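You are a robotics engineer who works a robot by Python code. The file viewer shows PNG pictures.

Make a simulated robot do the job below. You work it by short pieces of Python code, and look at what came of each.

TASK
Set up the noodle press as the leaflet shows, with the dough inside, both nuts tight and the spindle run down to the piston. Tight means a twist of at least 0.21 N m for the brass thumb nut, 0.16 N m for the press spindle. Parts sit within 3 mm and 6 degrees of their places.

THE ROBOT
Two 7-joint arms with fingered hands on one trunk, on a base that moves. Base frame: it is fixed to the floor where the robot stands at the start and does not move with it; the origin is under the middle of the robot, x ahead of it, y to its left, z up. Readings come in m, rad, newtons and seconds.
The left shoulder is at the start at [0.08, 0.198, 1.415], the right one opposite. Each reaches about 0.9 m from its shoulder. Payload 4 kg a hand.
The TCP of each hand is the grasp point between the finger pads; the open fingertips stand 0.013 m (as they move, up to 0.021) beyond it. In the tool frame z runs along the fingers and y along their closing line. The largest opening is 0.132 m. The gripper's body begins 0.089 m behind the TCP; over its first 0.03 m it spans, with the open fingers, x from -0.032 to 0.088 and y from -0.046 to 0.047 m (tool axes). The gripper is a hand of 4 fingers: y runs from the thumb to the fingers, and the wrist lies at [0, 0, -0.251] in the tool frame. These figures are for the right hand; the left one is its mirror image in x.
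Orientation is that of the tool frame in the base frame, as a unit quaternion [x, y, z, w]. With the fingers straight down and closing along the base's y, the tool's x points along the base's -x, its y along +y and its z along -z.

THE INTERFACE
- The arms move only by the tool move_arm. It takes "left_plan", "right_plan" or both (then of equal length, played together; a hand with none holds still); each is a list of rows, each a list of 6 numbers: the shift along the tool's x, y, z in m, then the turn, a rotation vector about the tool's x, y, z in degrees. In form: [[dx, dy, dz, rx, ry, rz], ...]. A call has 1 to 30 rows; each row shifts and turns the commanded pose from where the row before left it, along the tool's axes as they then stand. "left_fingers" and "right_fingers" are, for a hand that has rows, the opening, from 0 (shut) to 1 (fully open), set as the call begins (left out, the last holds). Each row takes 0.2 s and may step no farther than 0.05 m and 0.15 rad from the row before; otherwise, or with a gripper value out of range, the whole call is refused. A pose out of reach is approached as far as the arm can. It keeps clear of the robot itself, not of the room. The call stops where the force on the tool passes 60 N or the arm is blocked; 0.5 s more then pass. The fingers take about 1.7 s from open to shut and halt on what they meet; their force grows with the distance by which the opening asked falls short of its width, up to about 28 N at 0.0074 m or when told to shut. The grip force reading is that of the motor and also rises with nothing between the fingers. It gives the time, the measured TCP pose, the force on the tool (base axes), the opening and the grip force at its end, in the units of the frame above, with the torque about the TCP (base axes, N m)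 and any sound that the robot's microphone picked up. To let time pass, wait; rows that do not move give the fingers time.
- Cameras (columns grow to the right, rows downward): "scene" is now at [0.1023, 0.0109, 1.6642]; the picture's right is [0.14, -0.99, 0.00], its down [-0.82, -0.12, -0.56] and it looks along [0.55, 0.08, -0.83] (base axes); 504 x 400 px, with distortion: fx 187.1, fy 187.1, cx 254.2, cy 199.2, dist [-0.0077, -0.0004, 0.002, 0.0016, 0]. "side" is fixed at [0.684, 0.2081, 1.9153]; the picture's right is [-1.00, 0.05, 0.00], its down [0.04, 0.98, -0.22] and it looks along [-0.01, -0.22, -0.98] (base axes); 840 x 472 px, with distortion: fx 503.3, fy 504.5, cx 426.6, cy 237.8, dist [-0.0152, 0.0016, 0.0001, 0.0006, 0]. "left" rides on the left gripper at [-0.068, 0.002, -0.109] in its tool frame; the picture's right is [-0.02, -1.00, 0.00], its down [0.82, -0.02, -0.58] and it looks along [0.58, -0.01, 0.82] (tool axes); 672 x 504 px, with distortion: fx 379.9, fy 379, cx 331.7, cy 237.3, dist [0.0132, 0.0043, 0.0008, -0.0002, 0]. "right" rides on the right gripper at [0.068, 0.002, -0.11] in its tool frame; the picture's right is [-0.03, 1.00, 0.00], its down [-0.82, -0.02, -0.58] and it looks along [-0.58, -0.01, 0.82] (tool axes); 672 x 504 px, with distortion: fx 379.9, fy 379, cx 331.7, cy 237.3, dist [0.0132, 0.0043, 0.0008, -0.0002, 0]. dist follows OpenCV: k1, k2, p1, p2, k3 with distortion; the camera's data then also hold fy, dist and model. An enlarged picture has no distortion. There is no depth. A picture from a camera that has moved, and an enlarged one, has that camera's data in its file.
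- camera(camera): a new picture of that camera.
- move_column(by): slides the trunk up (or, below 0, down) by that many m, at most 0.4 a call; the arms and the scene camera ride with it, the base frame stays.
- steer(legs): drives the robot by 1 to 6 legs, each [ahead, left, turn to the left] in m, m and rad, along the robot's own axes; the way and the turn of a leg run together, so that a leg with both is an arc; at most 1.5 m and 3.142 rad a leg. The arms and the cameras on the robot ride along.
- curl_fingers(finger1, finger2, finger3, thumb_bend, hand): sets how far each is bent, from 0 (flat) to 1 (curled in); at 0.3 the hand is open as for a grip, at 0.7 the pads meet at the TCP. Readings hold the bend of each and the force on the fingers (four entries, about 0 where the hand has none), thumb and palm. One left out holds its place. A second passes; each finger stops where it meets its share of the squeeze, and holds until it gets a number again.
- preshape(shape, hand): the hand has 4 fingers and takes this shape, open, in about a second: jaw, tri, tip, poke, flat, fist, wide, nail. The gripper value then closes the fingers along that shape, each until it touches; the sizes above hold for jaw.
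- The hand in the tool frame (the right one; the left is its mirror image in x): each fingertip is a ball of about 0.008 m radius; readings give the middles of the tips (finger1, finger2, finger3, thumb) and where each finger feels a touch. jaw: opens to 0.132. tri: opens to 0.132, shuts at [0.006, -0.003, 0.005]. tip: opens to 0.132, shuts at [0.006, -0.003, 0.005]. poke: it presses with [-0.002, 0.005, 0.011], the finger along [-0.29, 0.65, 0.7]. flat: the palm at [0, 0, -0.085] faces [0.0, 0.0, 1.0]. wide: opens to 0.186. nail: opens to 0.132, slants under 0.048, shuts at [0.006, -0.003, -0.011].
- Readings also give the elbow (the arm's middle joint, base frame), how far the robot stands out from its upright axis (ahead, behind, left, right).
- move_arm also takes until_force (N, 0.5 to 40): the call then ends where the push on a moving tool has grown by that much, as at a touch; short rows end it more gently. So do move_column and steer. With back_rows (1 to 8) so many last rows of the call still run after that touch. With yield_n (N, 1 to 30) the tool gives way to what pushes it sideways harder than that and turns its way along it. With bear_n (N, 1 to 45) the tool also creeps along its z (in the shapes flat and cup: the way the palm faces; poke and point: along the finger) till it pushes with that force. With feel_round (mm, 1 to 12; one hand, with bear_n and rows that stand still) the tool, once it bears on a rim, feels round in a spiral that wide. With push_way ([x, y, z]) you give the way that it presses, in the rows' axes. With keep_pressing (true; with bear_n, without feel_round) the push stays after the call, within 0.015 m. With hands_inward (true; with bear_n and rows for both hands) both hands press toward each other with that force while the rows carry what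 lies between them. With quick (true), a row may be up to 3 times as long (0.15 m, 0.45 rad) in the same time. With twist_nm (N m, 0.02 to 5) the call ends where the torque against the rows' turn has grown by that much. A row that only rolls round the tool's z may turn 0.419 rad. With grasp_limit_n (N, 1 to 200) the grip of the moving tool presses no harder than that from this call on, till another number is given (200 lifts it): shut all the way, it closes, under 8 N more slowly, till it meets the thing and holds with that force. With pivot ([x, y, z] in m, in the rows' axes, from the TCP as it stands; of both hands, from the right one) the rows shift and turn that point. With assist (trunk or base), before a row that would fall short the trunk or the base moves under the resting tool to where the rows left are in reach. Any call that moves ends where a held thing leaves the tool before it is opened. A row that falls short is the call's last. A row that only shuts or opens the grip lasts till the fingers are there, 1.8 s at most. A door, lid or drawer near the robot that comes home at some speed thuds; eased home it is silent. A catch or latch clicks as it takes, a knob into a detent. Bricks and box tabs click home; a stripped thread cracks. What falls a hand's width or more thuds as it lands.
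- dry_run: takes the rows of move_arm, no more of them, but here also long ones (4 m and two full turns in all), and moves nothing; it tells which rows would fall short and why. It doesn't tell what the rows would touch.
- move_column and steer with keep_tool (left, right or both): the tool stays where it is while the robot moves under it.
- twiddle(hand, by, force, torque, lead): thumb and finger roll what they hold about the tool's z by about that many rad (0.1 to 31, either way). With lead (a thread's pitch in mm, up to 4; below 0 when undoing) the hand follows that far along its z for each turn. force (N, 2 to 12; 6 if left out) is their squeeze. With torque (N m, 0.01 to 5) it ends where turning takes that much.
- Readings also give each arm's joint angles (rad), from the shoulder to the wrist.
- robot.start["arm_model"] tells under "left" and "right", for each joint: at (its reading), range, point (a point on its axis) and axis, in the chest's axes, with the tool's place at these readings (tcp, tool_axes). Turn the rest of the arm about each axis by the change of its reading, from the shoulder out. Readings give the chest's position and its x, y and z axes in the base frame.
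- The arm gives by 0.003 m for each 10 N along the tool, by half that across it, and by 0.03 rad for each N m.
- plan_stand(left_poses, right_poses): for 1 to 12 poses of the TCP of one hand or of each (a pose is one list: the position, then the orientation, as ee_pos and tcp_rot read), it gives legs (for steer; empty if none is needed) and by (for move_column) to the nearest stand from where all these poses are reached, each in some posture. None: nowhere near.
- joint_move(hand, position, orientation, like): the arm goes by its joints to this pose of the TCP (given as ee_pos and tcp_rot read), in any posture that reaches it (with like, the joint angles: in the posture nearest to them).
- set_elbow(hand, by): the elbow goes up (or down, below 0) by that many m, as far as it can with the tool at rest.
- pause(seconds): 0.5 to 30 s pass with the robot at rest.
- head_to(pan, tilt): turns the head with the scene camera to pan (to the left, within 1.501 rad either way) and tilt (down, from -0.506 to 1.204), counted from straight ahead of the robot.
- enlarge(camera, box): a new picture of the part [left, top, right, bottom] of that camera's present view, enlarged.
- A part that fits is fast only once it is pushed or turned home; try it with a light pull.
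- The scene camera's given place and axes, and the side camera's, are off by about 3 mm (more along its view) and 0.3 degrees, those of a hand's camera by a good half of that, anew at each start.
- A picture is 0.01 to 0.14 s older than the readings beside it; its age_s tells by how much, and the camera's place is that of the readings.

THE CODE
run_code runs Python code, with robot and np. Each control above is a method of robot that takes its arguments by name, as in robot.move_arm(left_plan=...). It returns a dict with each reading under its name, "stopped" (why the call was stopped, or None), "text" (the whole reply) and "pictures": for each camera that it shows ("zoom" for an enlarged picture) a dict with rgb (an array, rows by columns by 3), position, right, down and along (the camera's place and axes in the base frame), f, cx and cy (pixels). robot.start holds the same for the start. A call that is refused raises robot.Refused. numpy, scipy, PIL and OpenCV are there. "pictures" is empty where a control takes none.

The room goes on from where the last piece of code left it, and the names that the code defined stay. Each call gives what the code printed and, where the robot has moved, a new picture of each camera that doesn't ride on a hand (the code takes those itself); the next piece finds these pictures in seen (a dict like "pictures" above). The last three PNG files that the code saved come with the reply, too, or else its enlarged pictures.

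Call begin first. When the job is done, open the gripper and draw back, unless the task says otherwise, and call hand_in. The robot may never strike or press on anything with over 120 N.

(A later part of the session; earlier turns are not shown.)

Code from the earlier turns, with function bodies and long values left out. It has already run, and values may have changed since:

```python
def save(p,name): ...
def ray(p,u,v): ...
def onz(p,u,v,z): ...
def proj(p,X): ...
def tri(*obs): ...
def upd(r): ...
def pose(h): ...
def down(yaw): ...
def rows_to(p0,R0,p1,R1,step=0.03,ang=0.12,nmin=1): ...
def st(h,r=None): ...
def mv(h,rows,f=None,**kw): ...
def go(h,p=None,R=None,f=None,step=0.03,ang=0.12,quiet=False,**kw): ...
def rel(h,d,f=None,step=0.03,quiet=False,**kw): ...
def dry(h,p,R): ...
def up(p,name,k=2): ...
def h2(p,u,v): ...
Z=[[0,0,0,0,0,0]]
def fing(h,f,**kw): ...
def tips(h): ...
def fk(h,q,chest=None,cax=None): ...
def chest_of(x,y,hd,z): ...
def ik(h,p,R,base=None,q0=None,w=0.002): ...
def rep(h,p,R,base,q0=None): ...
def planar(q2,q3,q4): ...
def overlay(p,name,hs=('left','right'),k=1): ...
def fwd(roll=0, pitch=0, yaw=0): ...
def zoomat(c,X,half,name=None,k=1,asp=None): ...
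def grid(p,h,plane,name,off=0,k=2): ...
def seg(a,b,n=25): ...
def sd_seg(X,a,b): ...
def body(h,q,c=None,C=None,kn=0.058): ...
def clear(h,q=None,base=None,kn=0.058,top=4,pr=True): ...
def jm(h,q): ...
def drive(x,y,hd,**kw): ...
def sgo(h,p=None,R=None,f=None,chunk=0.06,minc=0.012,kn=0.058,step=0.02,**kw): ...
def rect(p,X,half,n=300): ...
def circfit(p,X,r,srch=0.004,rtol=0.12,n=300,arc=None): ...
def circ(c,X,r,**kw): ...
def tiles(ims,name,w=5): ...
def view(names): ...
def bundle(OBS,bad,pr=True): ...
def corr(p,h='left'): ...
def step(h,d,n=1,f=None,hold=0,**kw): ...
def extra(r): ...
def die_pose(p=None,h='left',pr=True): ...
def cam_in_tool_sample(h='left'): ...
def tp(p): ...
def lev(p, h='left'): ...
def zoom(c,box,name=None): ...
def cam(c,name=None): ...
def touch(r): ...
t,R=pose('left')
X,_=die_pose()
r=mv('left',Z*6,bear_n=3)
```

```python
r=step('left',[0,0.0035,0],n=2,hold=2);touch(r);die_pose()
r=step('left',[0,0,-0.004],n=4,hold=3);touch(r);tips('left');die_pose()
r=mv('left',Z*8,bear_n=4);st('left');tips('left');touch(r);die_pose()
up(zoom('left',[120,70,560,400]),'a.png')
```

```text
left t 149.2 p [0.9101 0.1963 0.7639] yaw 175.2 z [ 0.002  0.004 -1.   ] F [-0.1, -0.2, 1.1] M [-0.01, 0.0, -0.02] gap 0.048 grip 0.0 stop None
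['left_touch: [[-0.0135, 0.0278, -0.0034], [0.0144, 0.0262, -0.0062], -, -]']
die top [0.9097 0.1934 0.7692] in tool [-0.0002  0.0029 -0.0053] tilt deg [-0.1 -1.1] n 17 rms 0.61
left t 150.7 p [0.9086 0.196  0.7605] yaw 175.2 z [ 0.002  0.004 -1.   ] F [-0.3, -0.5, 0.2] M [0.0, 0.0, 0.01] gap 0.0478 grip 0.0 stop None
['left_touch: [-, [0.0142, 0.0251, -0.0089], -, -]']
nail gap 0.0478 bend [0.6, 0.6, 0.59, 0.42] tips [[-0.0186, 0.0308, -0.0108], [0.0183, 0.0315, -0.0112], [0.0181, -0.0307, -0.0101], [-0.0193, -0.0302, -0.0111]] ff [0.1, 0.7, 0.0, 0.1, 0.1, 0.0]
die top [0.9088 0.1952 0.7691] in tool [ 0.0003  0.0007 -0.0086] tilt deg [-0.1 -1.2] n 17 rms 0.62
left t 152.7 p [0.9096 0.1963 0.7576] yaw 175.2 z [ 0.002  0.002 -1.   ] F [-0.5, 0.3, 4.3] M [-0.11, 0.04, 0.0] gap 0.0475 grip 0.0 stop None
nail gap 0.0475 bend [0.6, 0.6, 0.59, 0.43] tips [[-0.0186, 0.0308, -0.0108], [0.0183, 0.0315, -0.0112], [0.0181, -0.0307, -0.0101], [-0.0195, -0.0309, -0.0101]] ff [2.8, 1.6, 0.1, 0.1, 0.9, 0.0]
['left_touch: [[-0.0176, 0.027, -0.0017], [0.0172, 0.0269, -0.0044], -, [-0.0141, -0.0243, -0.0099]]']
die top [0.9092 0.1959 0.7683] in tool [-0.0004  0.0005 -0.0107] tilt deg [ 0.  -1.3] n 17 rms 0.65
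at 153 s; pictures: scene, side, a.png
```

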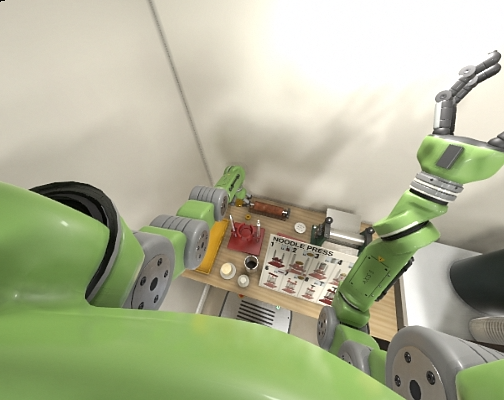

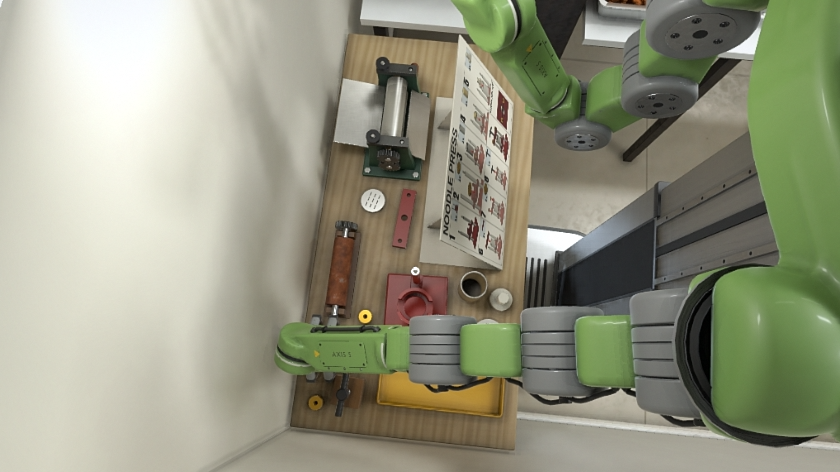

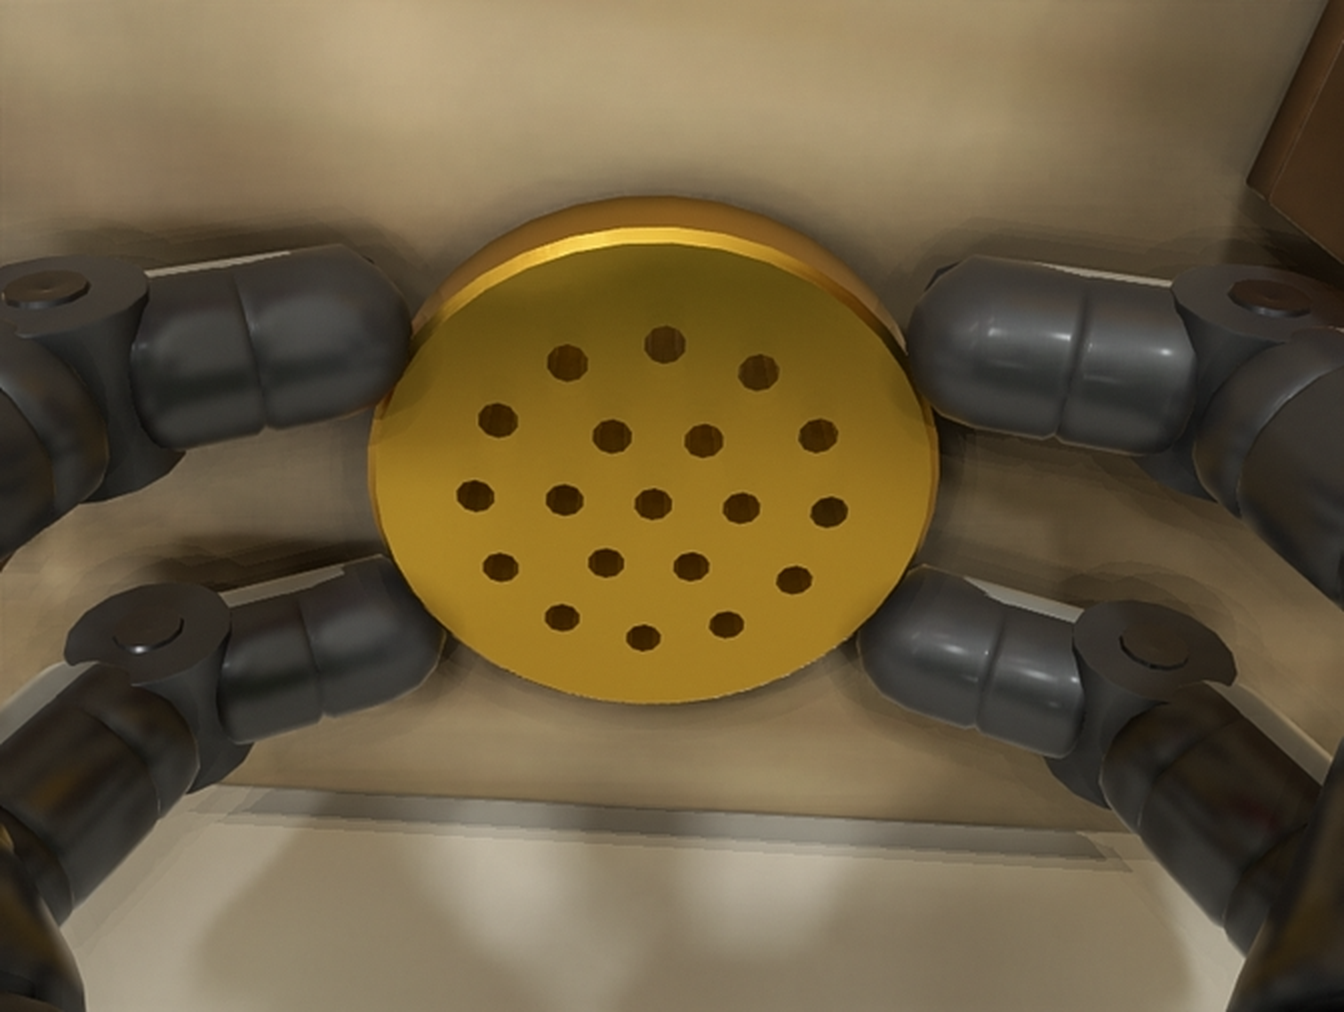

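```python
r=mv('left',Z*2,0.0,grasp_limit_n=12,bear_n=3);st('left');tips('left');touch(r);die_pose()
r=step('left',[0,0,0.006],n=4,hold=4);tips('left');touch(r);die_pose()
r=upd(robot.pause(seconds=2));st('left');tips('left');die_pose();touch(r)
up(zoom('left',[120,70,560,400]),'a.png')
```

```text
left t 153.6 p [0.9093 0.196  0.7574] yaw 175.2 z [ 0.     0.004 -1.   ] F [0.6, -0.7, 2.1] M [0.0, 0.03, 0.02] gap 0.0422 grip 12.2 stop None
nail gap 0.0422 bend [0.62, 0.62, 0.62, 0.44] tips [[-0.0182, 0.0294, -0.0122], [0.0186, 0.0276, -0.0124], [0.0184, -0.0288, -0.0104], [-0.0194, -0.0299, -0.0106]] ff [11.0, 9.0, 10.2, 0.0, 9.8, 0.0]
['left_touch: [[-0.015, 0.0243, -0.0072], [0.0149, 0.0232, -0.0093], [0.0155, -0.0252, -0.0102], [-0.0147, -0.0255, -0.0086]]']
die top [0.9088 0.1961 0.7696] in tool [-0.0005 -0.0001 -0.0122] tilt deg [ 0.2 -1.1] n 18 rms 0.78
left t 155.4 p [0.9083 0.1968 0.7618] yaw 175.2 z [ 0.     0.004 -1.   ] F [-0.8, -0.5, -1.3] M [-0.01, 0.01, -0.01] gap 0.0419 grip 12.7 stop None
nail gap 0.0419 bend [0.62, 0.62, 0.62, 0.44] tips [[-0.0179, 0.0287, -0.0108], [0.0186, 0.0276, -0.0124], [0.0184, -0.0288, -0.0104], [-0.0194, -0.0299, -0.0106]] ff [9.6, 8.8, 9.7, 0.0, 9.5, 0.0]
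['left_touch: [[-0.0148, 0.0241, -0.008], [0.0156, 0.0237, -0.009], [0.0152, -0.0255, -0.0105], [-0.015, -0.0248, -0.0098]]']
die top [0.9078 0.1969 0.7739] in tool [-0.0005 -0.0001 -0.0121] tilt deg [ 0.4 -1. ] n 17 rms 0.71
left t 157.4 p [0.9084 0.1969 0.7618] yaw 175.2 z [ 0.     0.004 -1.   ] F [-0.5, -0.1, -2.0] M [0.0, 0.0, 0.0] gap 0.0419 grip 12.1 stop None
nail gap 0.0419 bend [0.62, 0.62, 0.62, 0.44] tips [[-0.0179, 0.0287, -0.0108], [0.0186, 0.0276, -0.0124], [0.0184, -0.0288, -0.0104], [-0.0194, -0.0299, -0.0106]] ff [9.5, 8.9, 9.6, 0.0, 9.6, 0.1]
die top [0.9079 0.197  0.7739] in tool [-0.0005 -0.0001 -0.0121] tilt deg [ 0.4 -1. ] n 17 rms 0.72
['left_touch: [[-0.0147, 0.0244, -0.008], [0.0154, 0.0226, -0.0099], [0.015, -0.0251, -0.0108], [-0.0152, -0.0252, -0.0099]]']
at 157 s; pictures: scene, side, a.png
```

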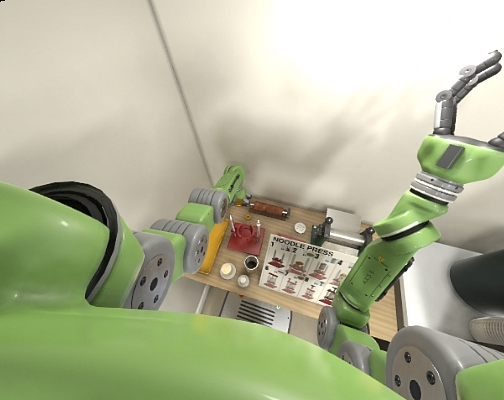

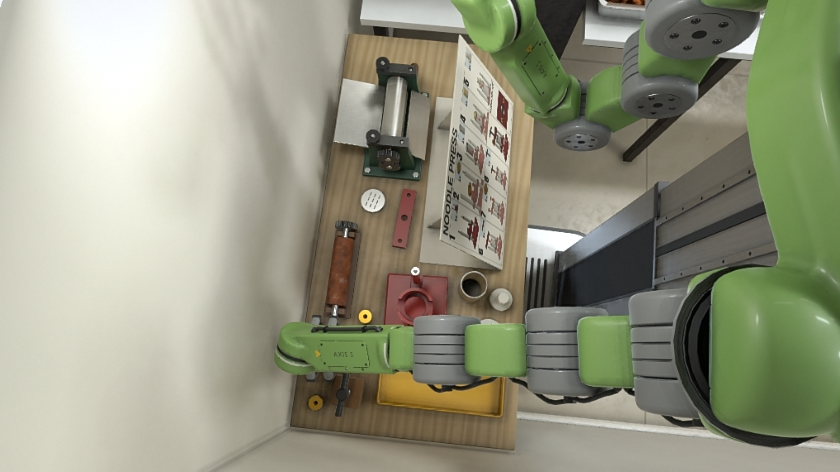

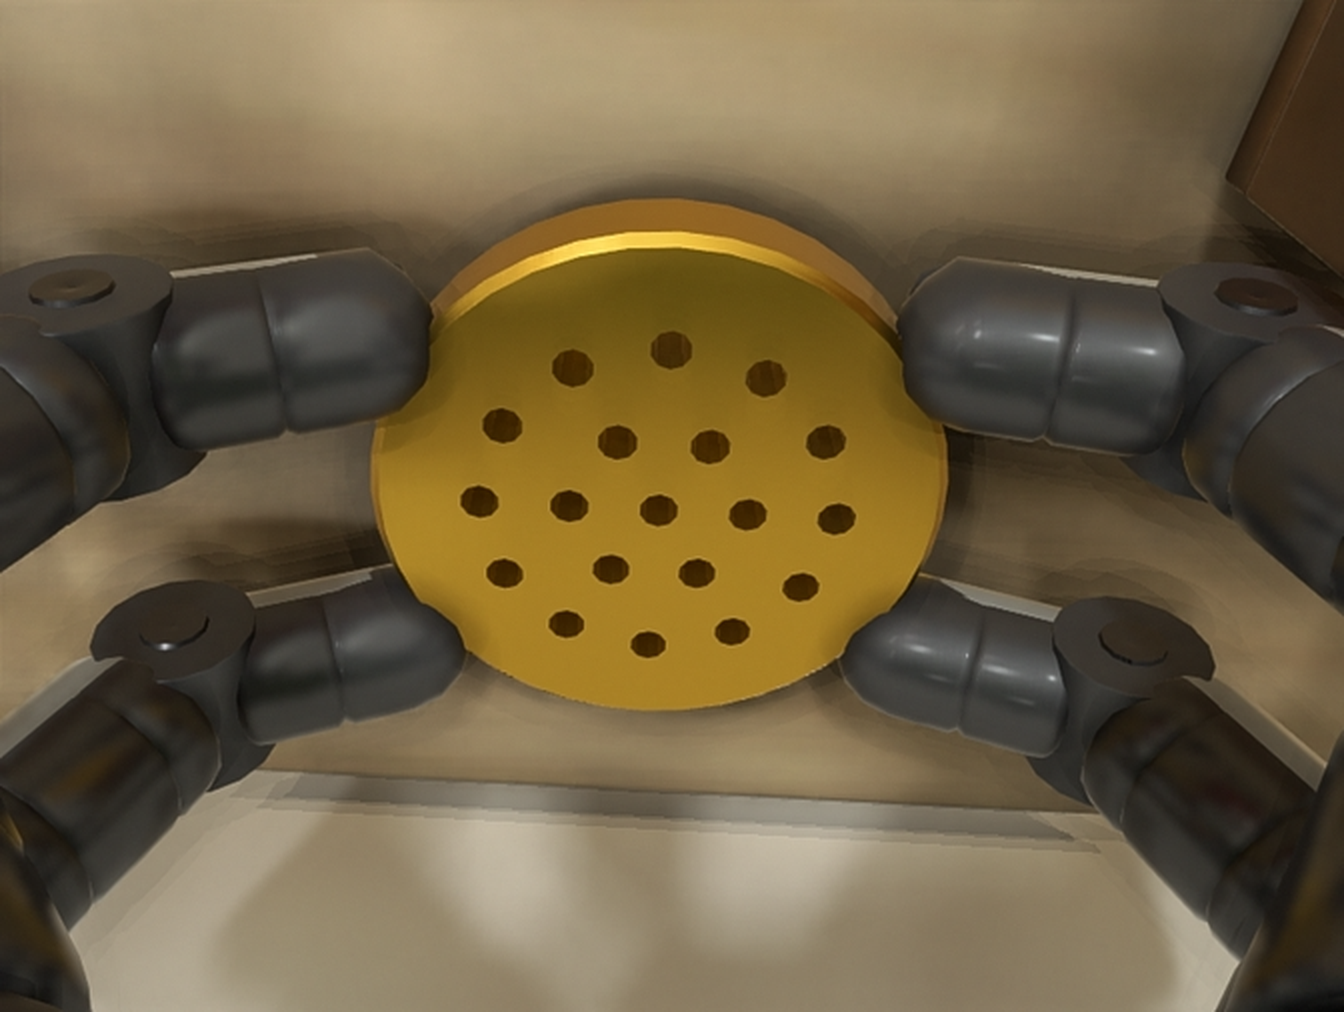

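```python
step('left',[0,0,0.03],n=4);clear('left')
sgo('left',[0.905,0.195,0.88],down(175),kn=0.06,minc=0.006,step=0.012)
sgo('left',[0.85,0.18,1.00],down(160),kn=0.06,step=0.015)
sgo('left',[0.79,0.15,1.04],down(130),kn=0.06,step=0.015)
SEAT=np.array([0.7063,0.121,0.853])
sgo('left',[SEAT[0],SEAT[1],1.04],down(112.7),kn=0.06,step=0.015)
tips('left');die_pose()
cam('left','a.png')
```

```text
left t 158.7 p [0.91   0.1966 0.7928] yaw 175.2 z [ 0.002  0.004 -1.   ] F [0.3, -0.2, -2.9] M [0.0, 0.0, 0.05] gap 0.0413 grip 11.7 stop None
  q [ 0.12  0.34  0.53  0.33  0.4  -1.41 -1.2 ] pitch 21 chest z 1.4308 [(0.015, 'wrist', 'backwall'), (0.02, 'box', 'backwall'), (0.023, 'fore', 'backwall'), (0.025, 'f+1-1', 'hub')]
left t 161.1 p [0.9041 0.1933 0.8792] yaw 174.7 z [-0.002 -0.004 -1.   ] F [0.4, -0.1, -1.6] M [0.02, -0.02, -0.02] gap 0.0408 grip 11.9 stop None
  q [ 0.12  0.08  0.94  0.42  0.54 -1.74 -1.07] pitch 7 chest z 1.4308 [(0.019, 'wrist', 'backwall'), (0.024, 'box', 'backwall'), (0.027, 'fore', 'backwall'), (0.038, 'g+1-1', 'handle')]
left t 164.3 p [0.8477 0.1798 0.9985] yaw 159.9 z [ 0.006 -0.001 -1.   ] F [1.3, 1.0, -2.3] M [0.02, 0.0, 0.02] gap 0.0411 grip 11.9 stop None
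  q [ 0.08 -0.35  1.48  0.61  0.75 -2.15 -1.07] pitch -10 chest z 1.4308 [(0.076, 'wrist', 'backwall'), (0.08, 'box', 'backwall'), (0.084, 'fore', 'backwall'), (0.09, 'f-1-1', 'backwall')]
left t 166.5 p [0.7906 0.1502 1.0392] yaw 129.6 z [-0.003  0.004 -1.   ] F [0.6, -0.3, -2.6] M [0.01, -0.04, 0.04] gap 0.0411 grip 12.2 stop None
  q [-0.03 -0.58  1.55  0.95  0.96 -2.47 -1.29] pitch -20 chest z 1.4289 [(0.054, 'g+1+1', 'studL'), (0.068, 'g-1+1', 'studR'), (0.072, 'g+1+1', 'studR'), (0.073, 'g+1+1', 'postL')]
left t 168.6 p [0.7055 0.1216 1.0423] yaw 112.8 z [ 0.008  0.002 -1.   ] F [0.8, -0.5, -2.5] M [0.04, -0.02, -0.01] gap 0.0411 grip 12.3 stop None
  q [-0.18 -0.89  1.52  1.36  1.07 -2.61 -1.32] pitch -24 chest z 1.4249 [(0.047, 'g+1-1', 'studL'), (0.047, 'g-1+1', 'studR'), (0.069, 'g-1+1', 'leaflet'), (0.069, 'g-1+1', 'postR')]
nail gap 0.0411 bend [0.62, 0.63, 0.63, 0.43] tips [[-0.0179, 0.0287, -0.0108], [0.018, 0.0269, -0.011], [0.0181, -0.0275, -0.0117], [-0.018, -0.0302, -0.0108]] ff [12.8, 10.1, 11.4, 0.0, 13.8, 0.0]
die top [0.7047 0.1227 1.055 ] in tool [-0.0013  0.0002 -0.0127] tilt deg [ 0.8 -1.3] n 19 rms 48.76
at 169 s; pictures: scene, side, a.png
```

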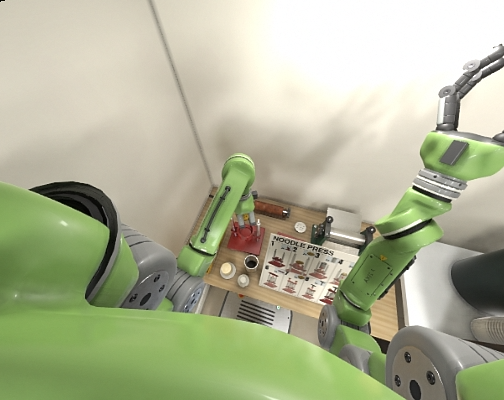

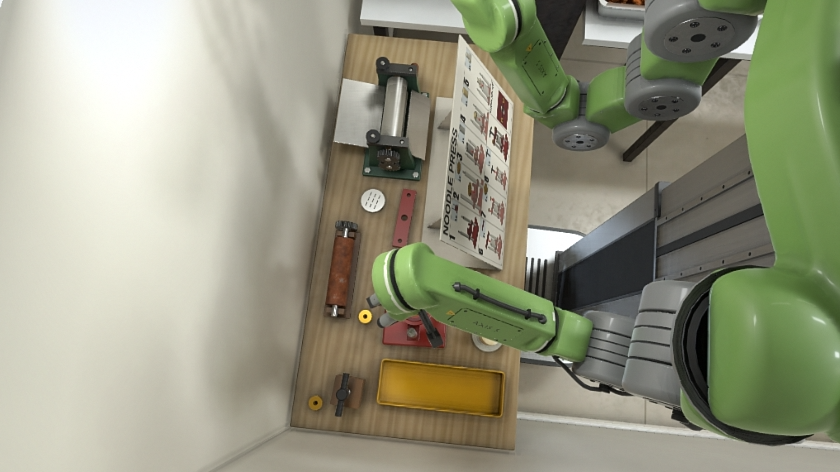

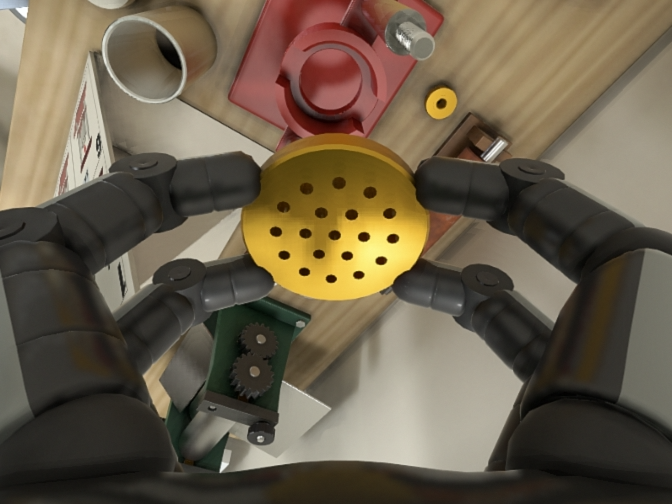

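```python
sgo('left',[SEAT[0],SEAT[1],0.99],down(112.7),kn=0.06,step=0.01,minc=0.003,until_force=4)
ims=[]
arcs=[(25,143),(205,323)]
for r_,z_ in ((0.0315,0.881),(0.0385,0.881)):
    o=circ('left',[SEAT[0],SEAT[1],z_],r_,arc=arcs,rtol=0.06,srch=0.003,n=500);print(o[:2]);ims.append(o[2])
o=circ('left',SEAT,0.0235,rtol=0.03,srch=0.003,n=500);print(o[:2]);ims.append(o[2])
tiles(ims,'a.png');cam('left','b.png')
```

```text
left t 171.2 p [0.7078 0.1215 0.9905] yaw 112.3 z [-0.006  0.002 -1.   ] F [-0.7, -0.1, -2.6] M [0.0, 0.0, 0.02] gap 0.0407 grip 11.8 stop None
  q [-0.18 -0.79  1.31  1.38  0.95 -2.45 -1.45] pitch -19 chest z 1.4249 [(0.026, 'g-1+1', 'studR'), (0.028, 'g+1-1', 'studL'), (0.03, 'g-1+1', 'postR'), (0.031, 'g+1-1', 'postL')]
(array([0.7065, 0.1222, 0.881 ]), np.float64(0.032089557345629065))
(array([0.7065, 0.122 , 0.881 ]), np.float64(0.03844538300046309))
(array([0.7067, 0.1217, 0.853 ]), np.float64(0.02389307972967648))
at 171 s; pictures: scene, side, a.png, b.png
```

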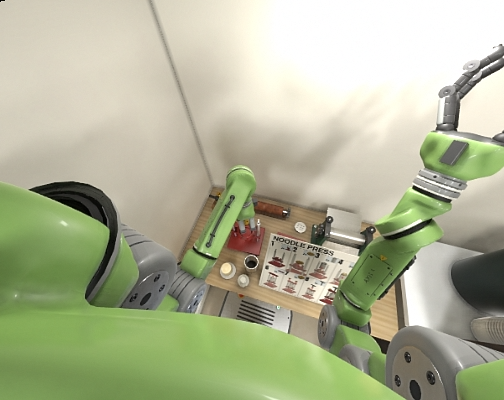

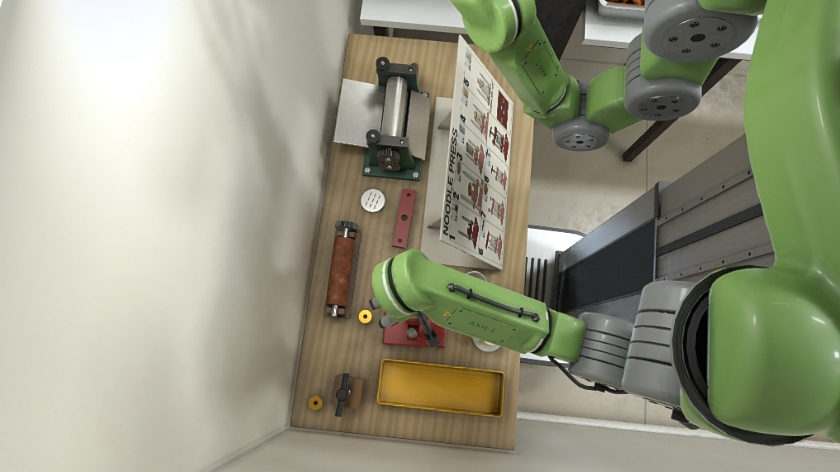

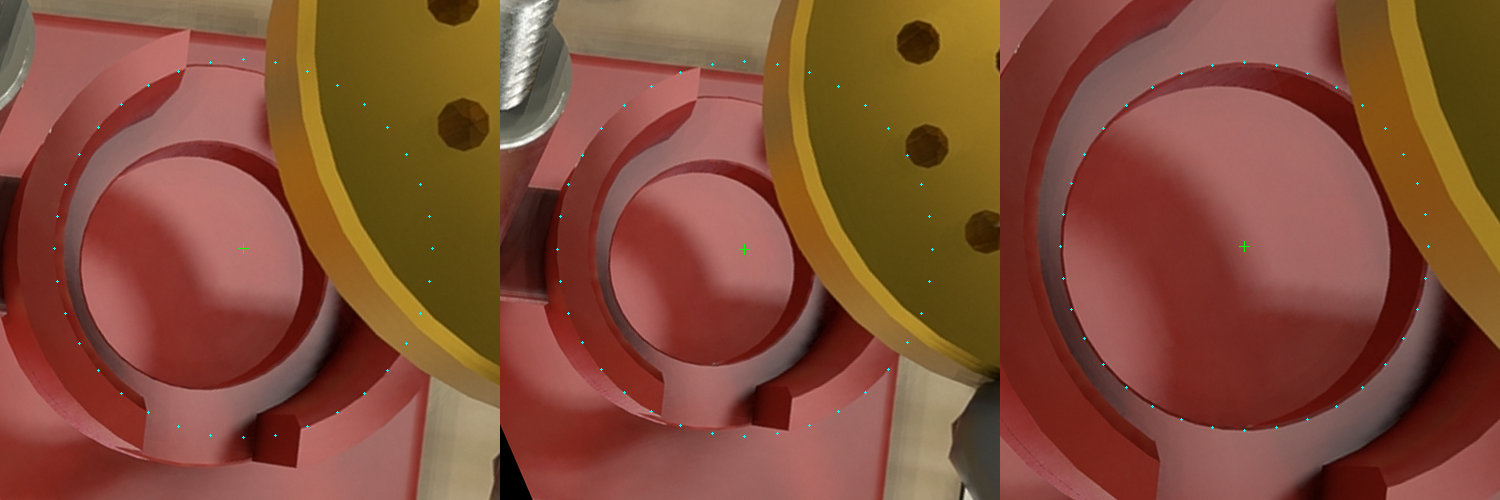

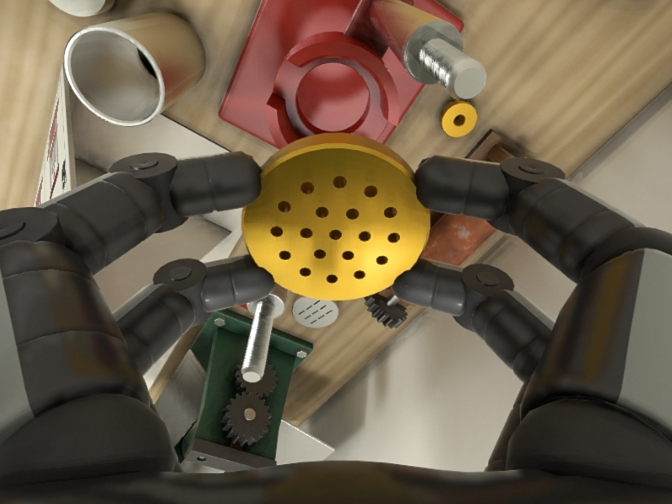

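```python
SEAT=np.array([0.7065,0.1218,0.853])
def ringfit(name=None):
    o=circ('left',[SEAT[0],SEAT[1],0.881],0.0385,arc=[(25,143)],rtol=0.005,srch=0.003,n=500)
    t,R=pose('left');print('ring',o[0],round(o[1],4),'ring-tcp',(o[0]-t)[:2])
    if name: save(o[2],name)
    return o[0]
sgo('left',[SEAT[0],SEAT[1],0.94],down(113.5),kn=0.06,step=0.005,minc=0.002,until_force=4)
ringfit()
sgo('left',[SEAT[0],SEAT[1],0.893],down(113.5),kn=0.06,step=0.004,minc=0.002,until_force=4,chunk=0.025)
ringfit('a.png');die_pose();cam('left','b.png')
zoomat('scene',[0.7065,0.122,0.93],0.16,'c.png',2)
```

```text
left t 173.8 p [0.705  0.1189 0.9381] yaw 113.8 z [ 0.007 -0.007 -1.   ] F [0.1, -0.4, -2.4] M [0.0, -0.02, -0.01] gap 0.0407 grip 12.2 stop None
  q [-0.18 -0.73  1.11  1.41  0.8  -2.24 -1.57] pitch -13 chest z 1.4249 [(0.019, 'box', 'studR'), (0.019, 'f+1-1', 'studL'), (0.02, 'g+1-1', 'postL'), (0.021, 'f-1+1', 'studR')]
ring [0.7057 0.1192 0.881 ] 0.0385 ring-tcp [0.0007 0.0003]
left t 177.0 p [0.7081 0.12   0.895 ] yaw 113.7 z [-0.003 -0.001 -1.   ] F [-0.1, 0.6, -1.6] M [-0.02, 0.01, 0.0] gap 0.0407 grip 11.7 stop None
  q [-0.17 -0.65  0.99  1.36  0.71 -2.09 -1.67] pitch -7 chest z 1.4249 [(0.011, 'box', 'postR'), (0.011, 'palm', 'studR'), (0.012, 'palm', 'postR'), (0.013, 'f-1+1', 'postR')]
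ring [0.7076 0.1195 0.881 ] 0.0388 ring-tcp [-0.0005 -0.0005]
die top [0.7077 0.1211 0.9073] in tool [-0.0012 -0.0001 -0.0123] tilt deg [-0.5 -0.4] n 19 rms 0.67
at 177 s; pictures: scene, side, a.png, b.png, c.png
```

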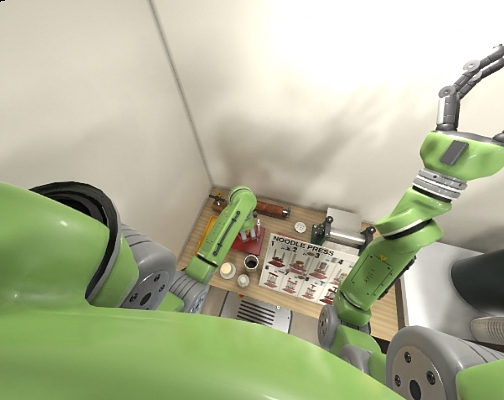

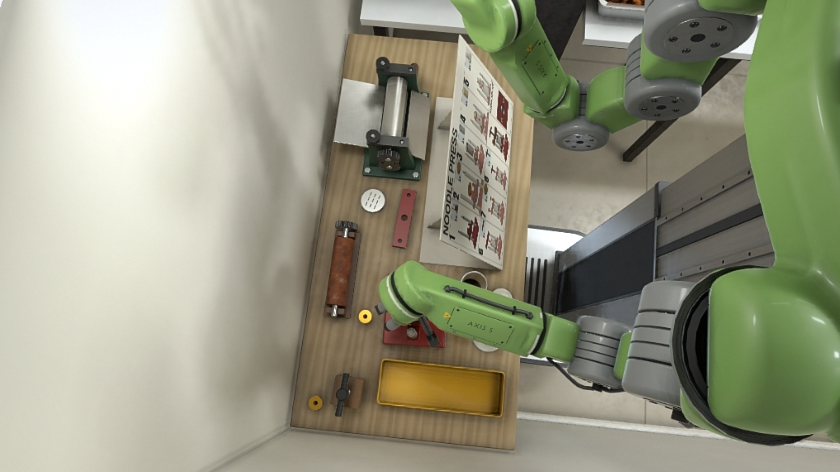

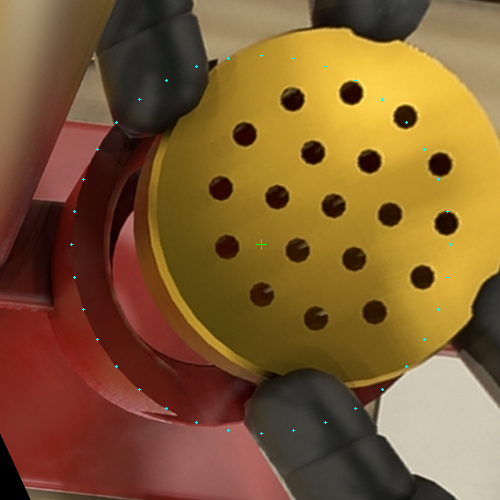

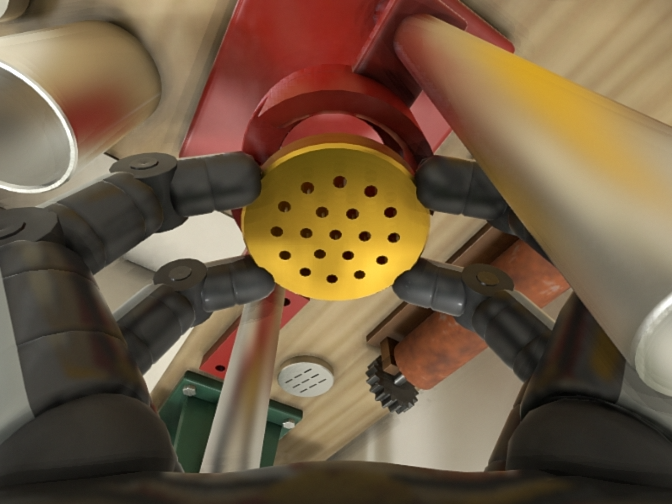

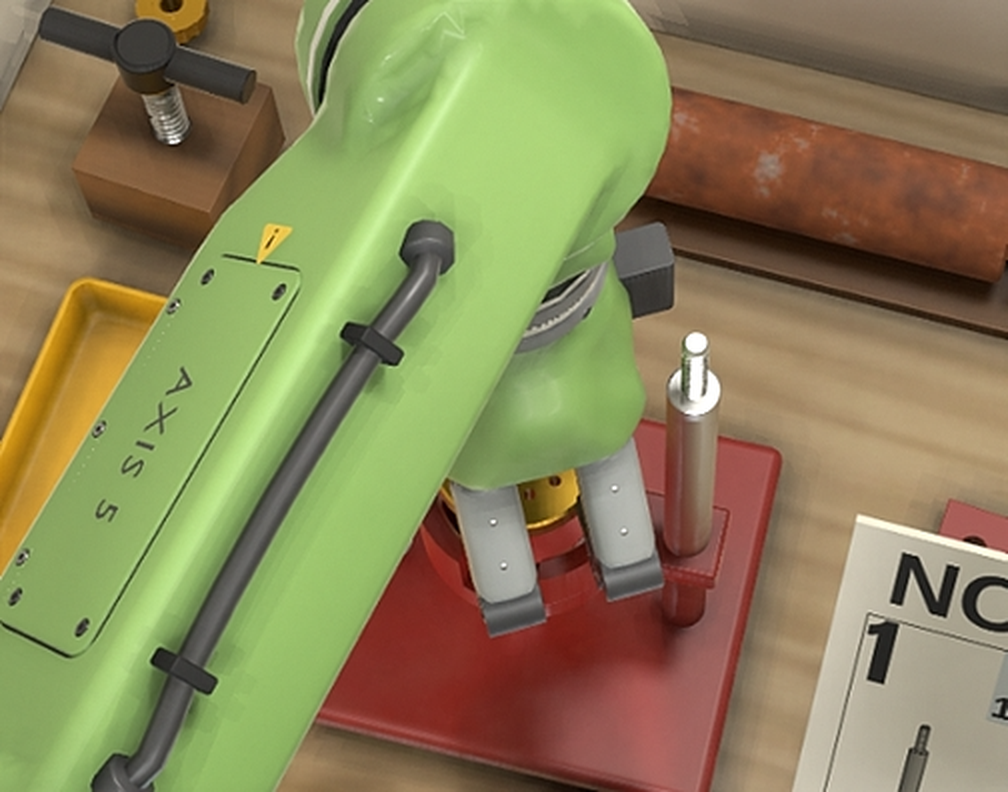

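```python
step('left',[0,-0.0012,-0.002],hold=2)
r=upd(robot.curl_fingers(hand='left',finger2=0.40,thumb_bend=0.38));st('left');tips('left');touch(r);extra(r)
r=upd(robot.pause(seconds=1));st('left');tips('left');touch(r)
die_pose();ringfit()
up(zoom('left',[120,40,560,370]),'a.png')
```

```text
left t 177.6 p [0.7064 0.1196 0.8915] yaw 113.7 z [-0.001 -0.002 -1.   ] F [0.2, 1.1, -1.6] M [0.02, 0.02, -0.02] gap 0.0407 grip 11.8 stop None
left t 178.6 p [0.7063 0.1196 0.8916] yaw 113.7 z [-0.001 -0.002 -1.   ] F [0.9, -0.1, -2.5] M [0.0, -0.01, 0.04] gap 0.0591 grip 4.5 stop None
fingers gap 0.0591 bend [0.61, 0.55, 0.61, 0.4] tips [[-0.0179, 0.0287, -0.0108], [0.0182, 0.0365, -0.0073], [0.0185, -0.0295, -0.0107], [-0.0182, -0.0441, -0.0026]] ff [5.3, 0.0, 4.9, 0.0, 0.0, 0.0]
['left_touch: [[-0.0151, 0.0243, -0.0085], -, [0.0153, -0.0244, -0.011], -]']
left t 179.6 p [0.7063 0.1196 0.8916] yaw 113.7 z [-0.001 -0.002 -1.   ] F [0.0, -1.0, -1.6] M [-0.01, 0.03, 0.0] gap 0.0608 grip 4.9 stop None
fingers gap 0.0608 bend [0.61, 0.54, 0.61, 0.4] tips [[-0.0179, 0.0287, -0.0108], [0.0187, 0.0373, -0.0057], [0.0185, -0.0295, -0.0107], [-0.0177, -0.0461, -0.0011]] ff [5.2, 0.1, 4.8, 0.0, 0.0, 0.0]
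['left_touch: [[-0.0151, 0.024, -0.0083], -, [0.0149, -0.0233, -0.0109], -]']
die top [0.7061 0.1211 0.9028] in tool [-0.0014 -0.0004 -0.0112] tilt deg [-2.9 -0.3] n 19 rms 1.22
ring [0.7065 0.1204 0.881 ] 0.0389 ring-tcp [0.0002 0.0008]
at 180 s; pictures: scene, side, a.png
```

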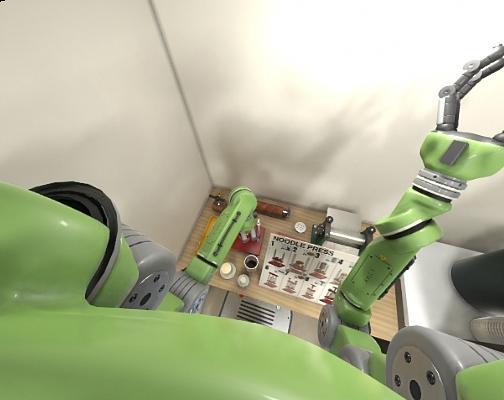

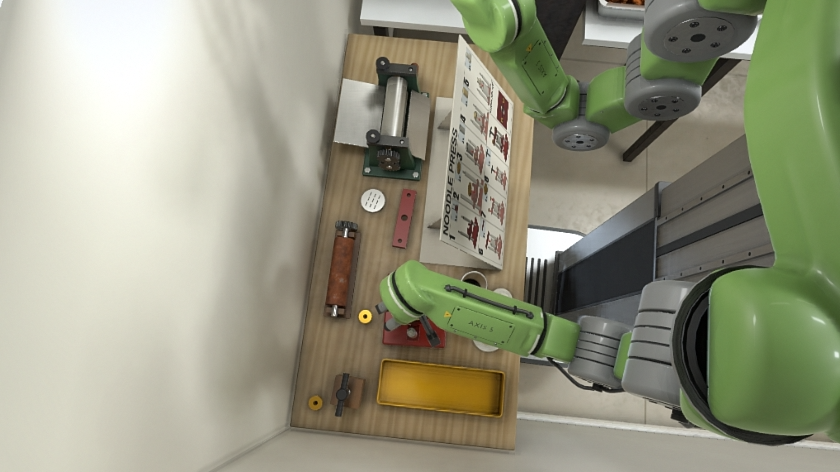

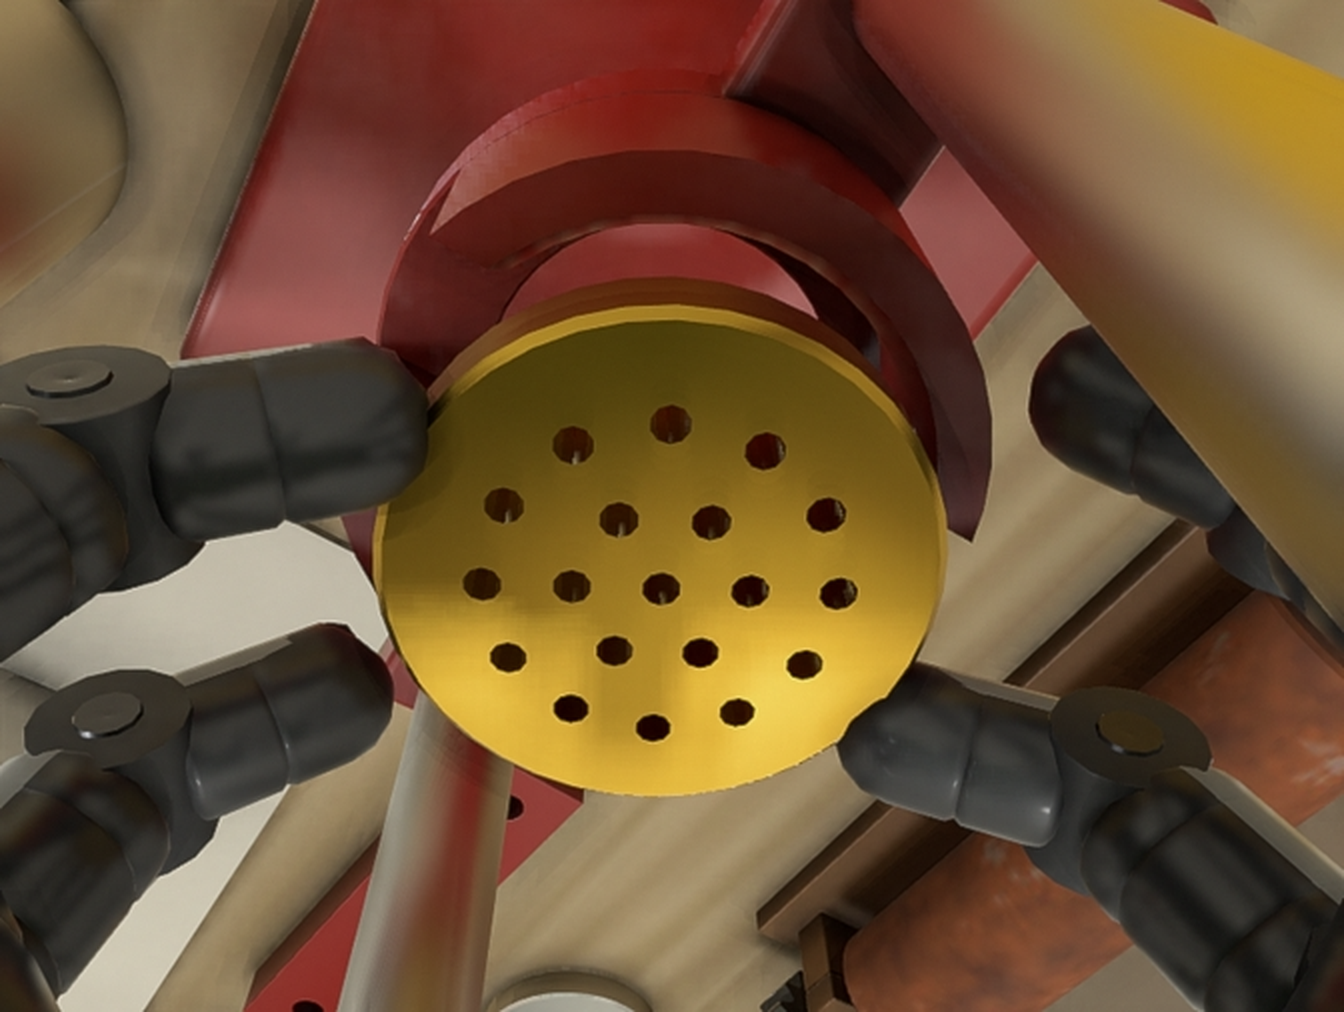

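```python
r=upd(robot.curl_fingers(hand='left',finger2=0.30,thumb_bend=0.33));st('left');tips('left');touch(r);extra(r)
die_pose();ringfit()
up(zoom('left',[120,40,560,370]),'a.png')
```

```text
left t 180.6 p [0.7063 0.1196 0.8916] yaw 113.7 z [-0.001 -0.002 -1.   ] F [0.2, 0.6, -2.6] M [0.01, 0.01, 0.02] gap 0.0759 grip 4.9 stop None
fingers gap 0.0759 bend [0.61, 0.56, 0.61, 0.34] tips [[-0.0179, 0.0287, -0.0108], [0.0173, 0.0329, -0.0006], [0.0185, -0.0295, -0.0107], [-0.0193, -0.0603, 0.0054]] ff [5.2, 0.0, 4.8, 0.0, 0.0, 0.0]
['left_touch: [[-0.0148, 0.0249, -0.0085], -, [0.0151, -0.0242, -0.0107], -]']
die top [0.7061 0.1212 0.9029] in tool [-0.0015 -0.0004 -0.0113] tilt deg [-3.  -0.2] n 20 rms 39.47
ring [0.7065 0.1204 0.881 ] 0.0389 ring-tcp [0.0002 0.0008]
at 181 s; pictures: scene, side, a.png
```

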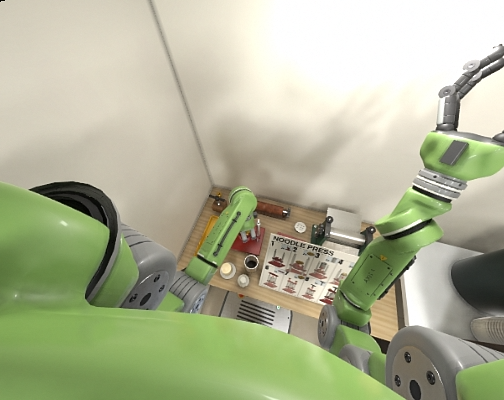

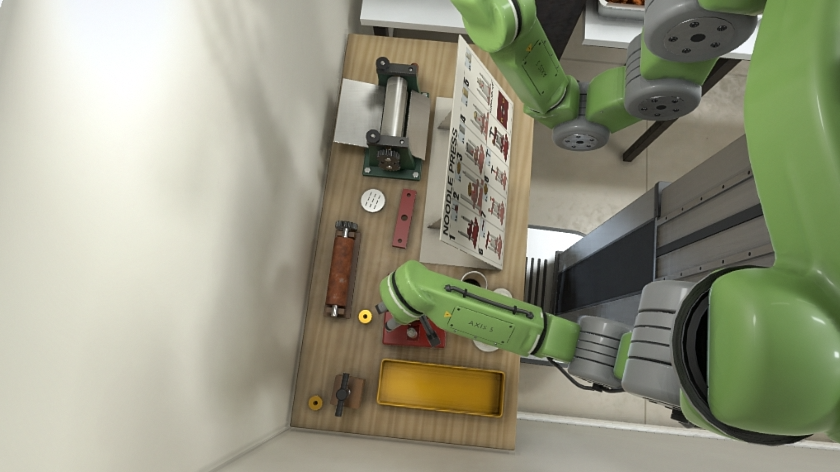

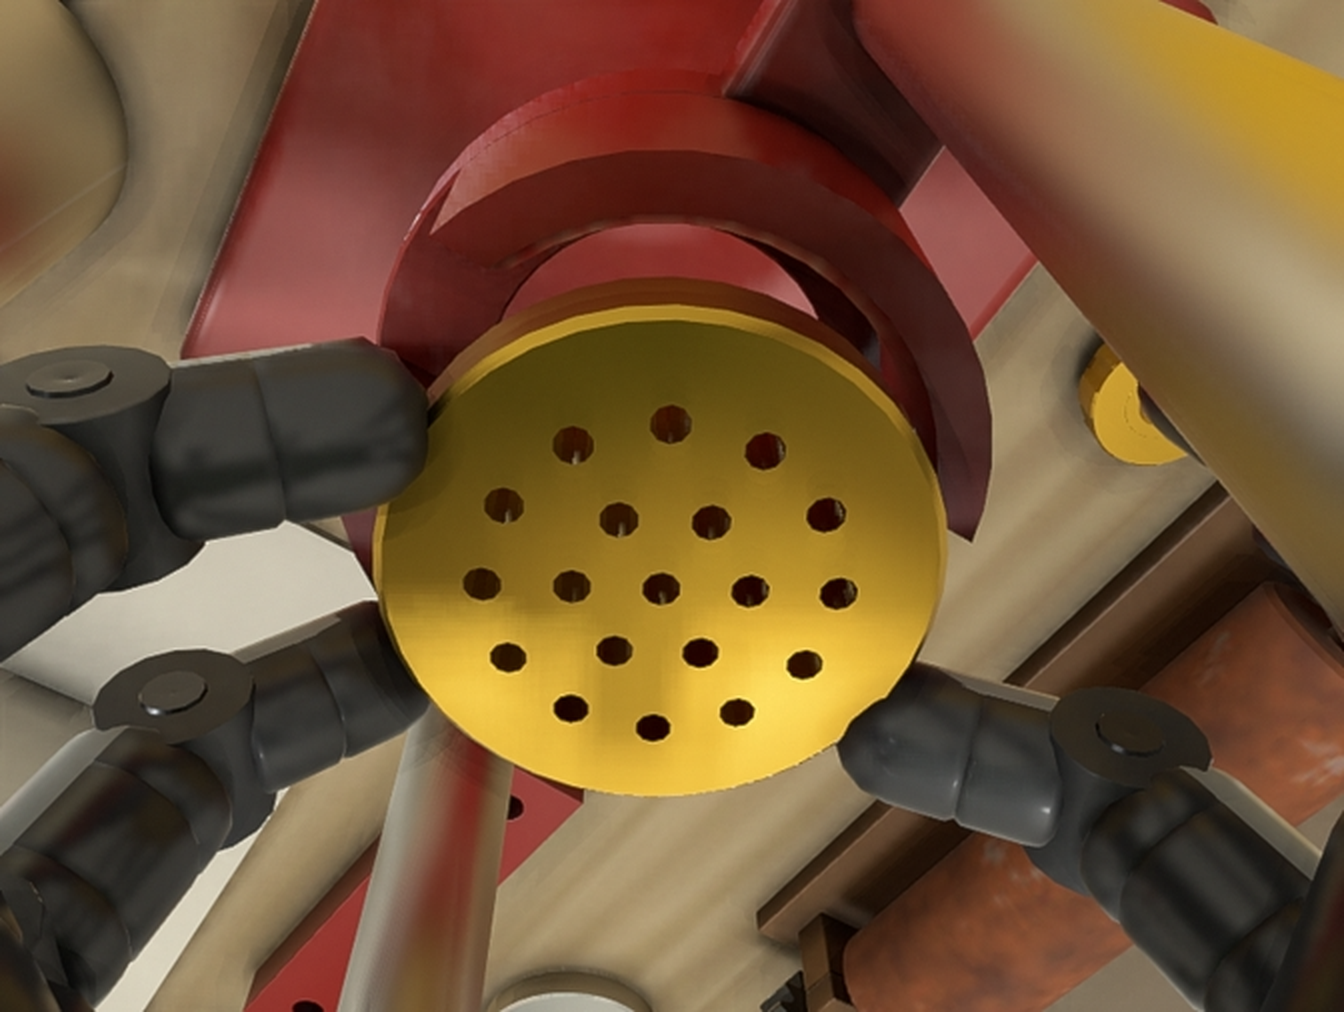

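```python
r=upd(robot.pause(seconds=1));tips('left')
r=upd(robot.curl_fingers(hand='left',finger2=0.38));st('left');tips('left');touch(r);extra(r)
r=upd(robot.pause(seconds=1));tips('left')
die_pose()
up(zoom('left',[120,40,560,370]),'a.png')
```

```text
fingers gap 0.0783 bend [0.61, 0.56, 0.61, 0.35] tips [[-0.0179, 0.0287, -0.0108], [0.0181, 0.0343, -0.0009], [0.0185, -0.0295, -0.0107], [-0.0173, -0.0636, 0.0058]] ff [5.1, 0.0, 4.9, 0.0, 0.0, 0.0]
left t 182.5 p [0.7063 0.1196 0.8916] yaw 113.7 z [-0.001 -0.002 -1.   ] F [0.4, -0.1, -1.7] M [0.01, 0.0, -0.02] gap 0.0848 grip 5.0 stop None
fingers gap 0.0848 bend [0.61, 0.49, 0.61, 0.34] tips [[-0.0179, 0.0287, -0.0108], [0.0188, 0.0428, 0.0007], [0.0185, -0.0295, -0.0107], [-0.0182, -0.0689, 0.0051]] ff [5.2, 0.1, 4.8, 0.1, 0.0, 0.0]
['left_touch: [[-0.0152, 0.0241, -0.009], -, [0.015, -0.0244, -0.0106], -]']
fingers gap 0.0841 bend [0.61, 0.49, 0.61, 0.35] tips [[-0.0179, 0.0287, -0.0108], [0.0179, 0.0438, 0.0021], [0.0185, -0.0295, -0.0107], [-0.0182, -0.0689, 0.0051]] ff [5.1, 0.0, 4.8, 0.0, 0.1, 0.0]
die top [0.7061 0.1211 0.9027] in tool [-0.0014 -0.0004 -0.0111] tilt deg [-2.9 -0.3] n 19 rms 1.19
at 184 s; pictures: scene, side, a.png
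```

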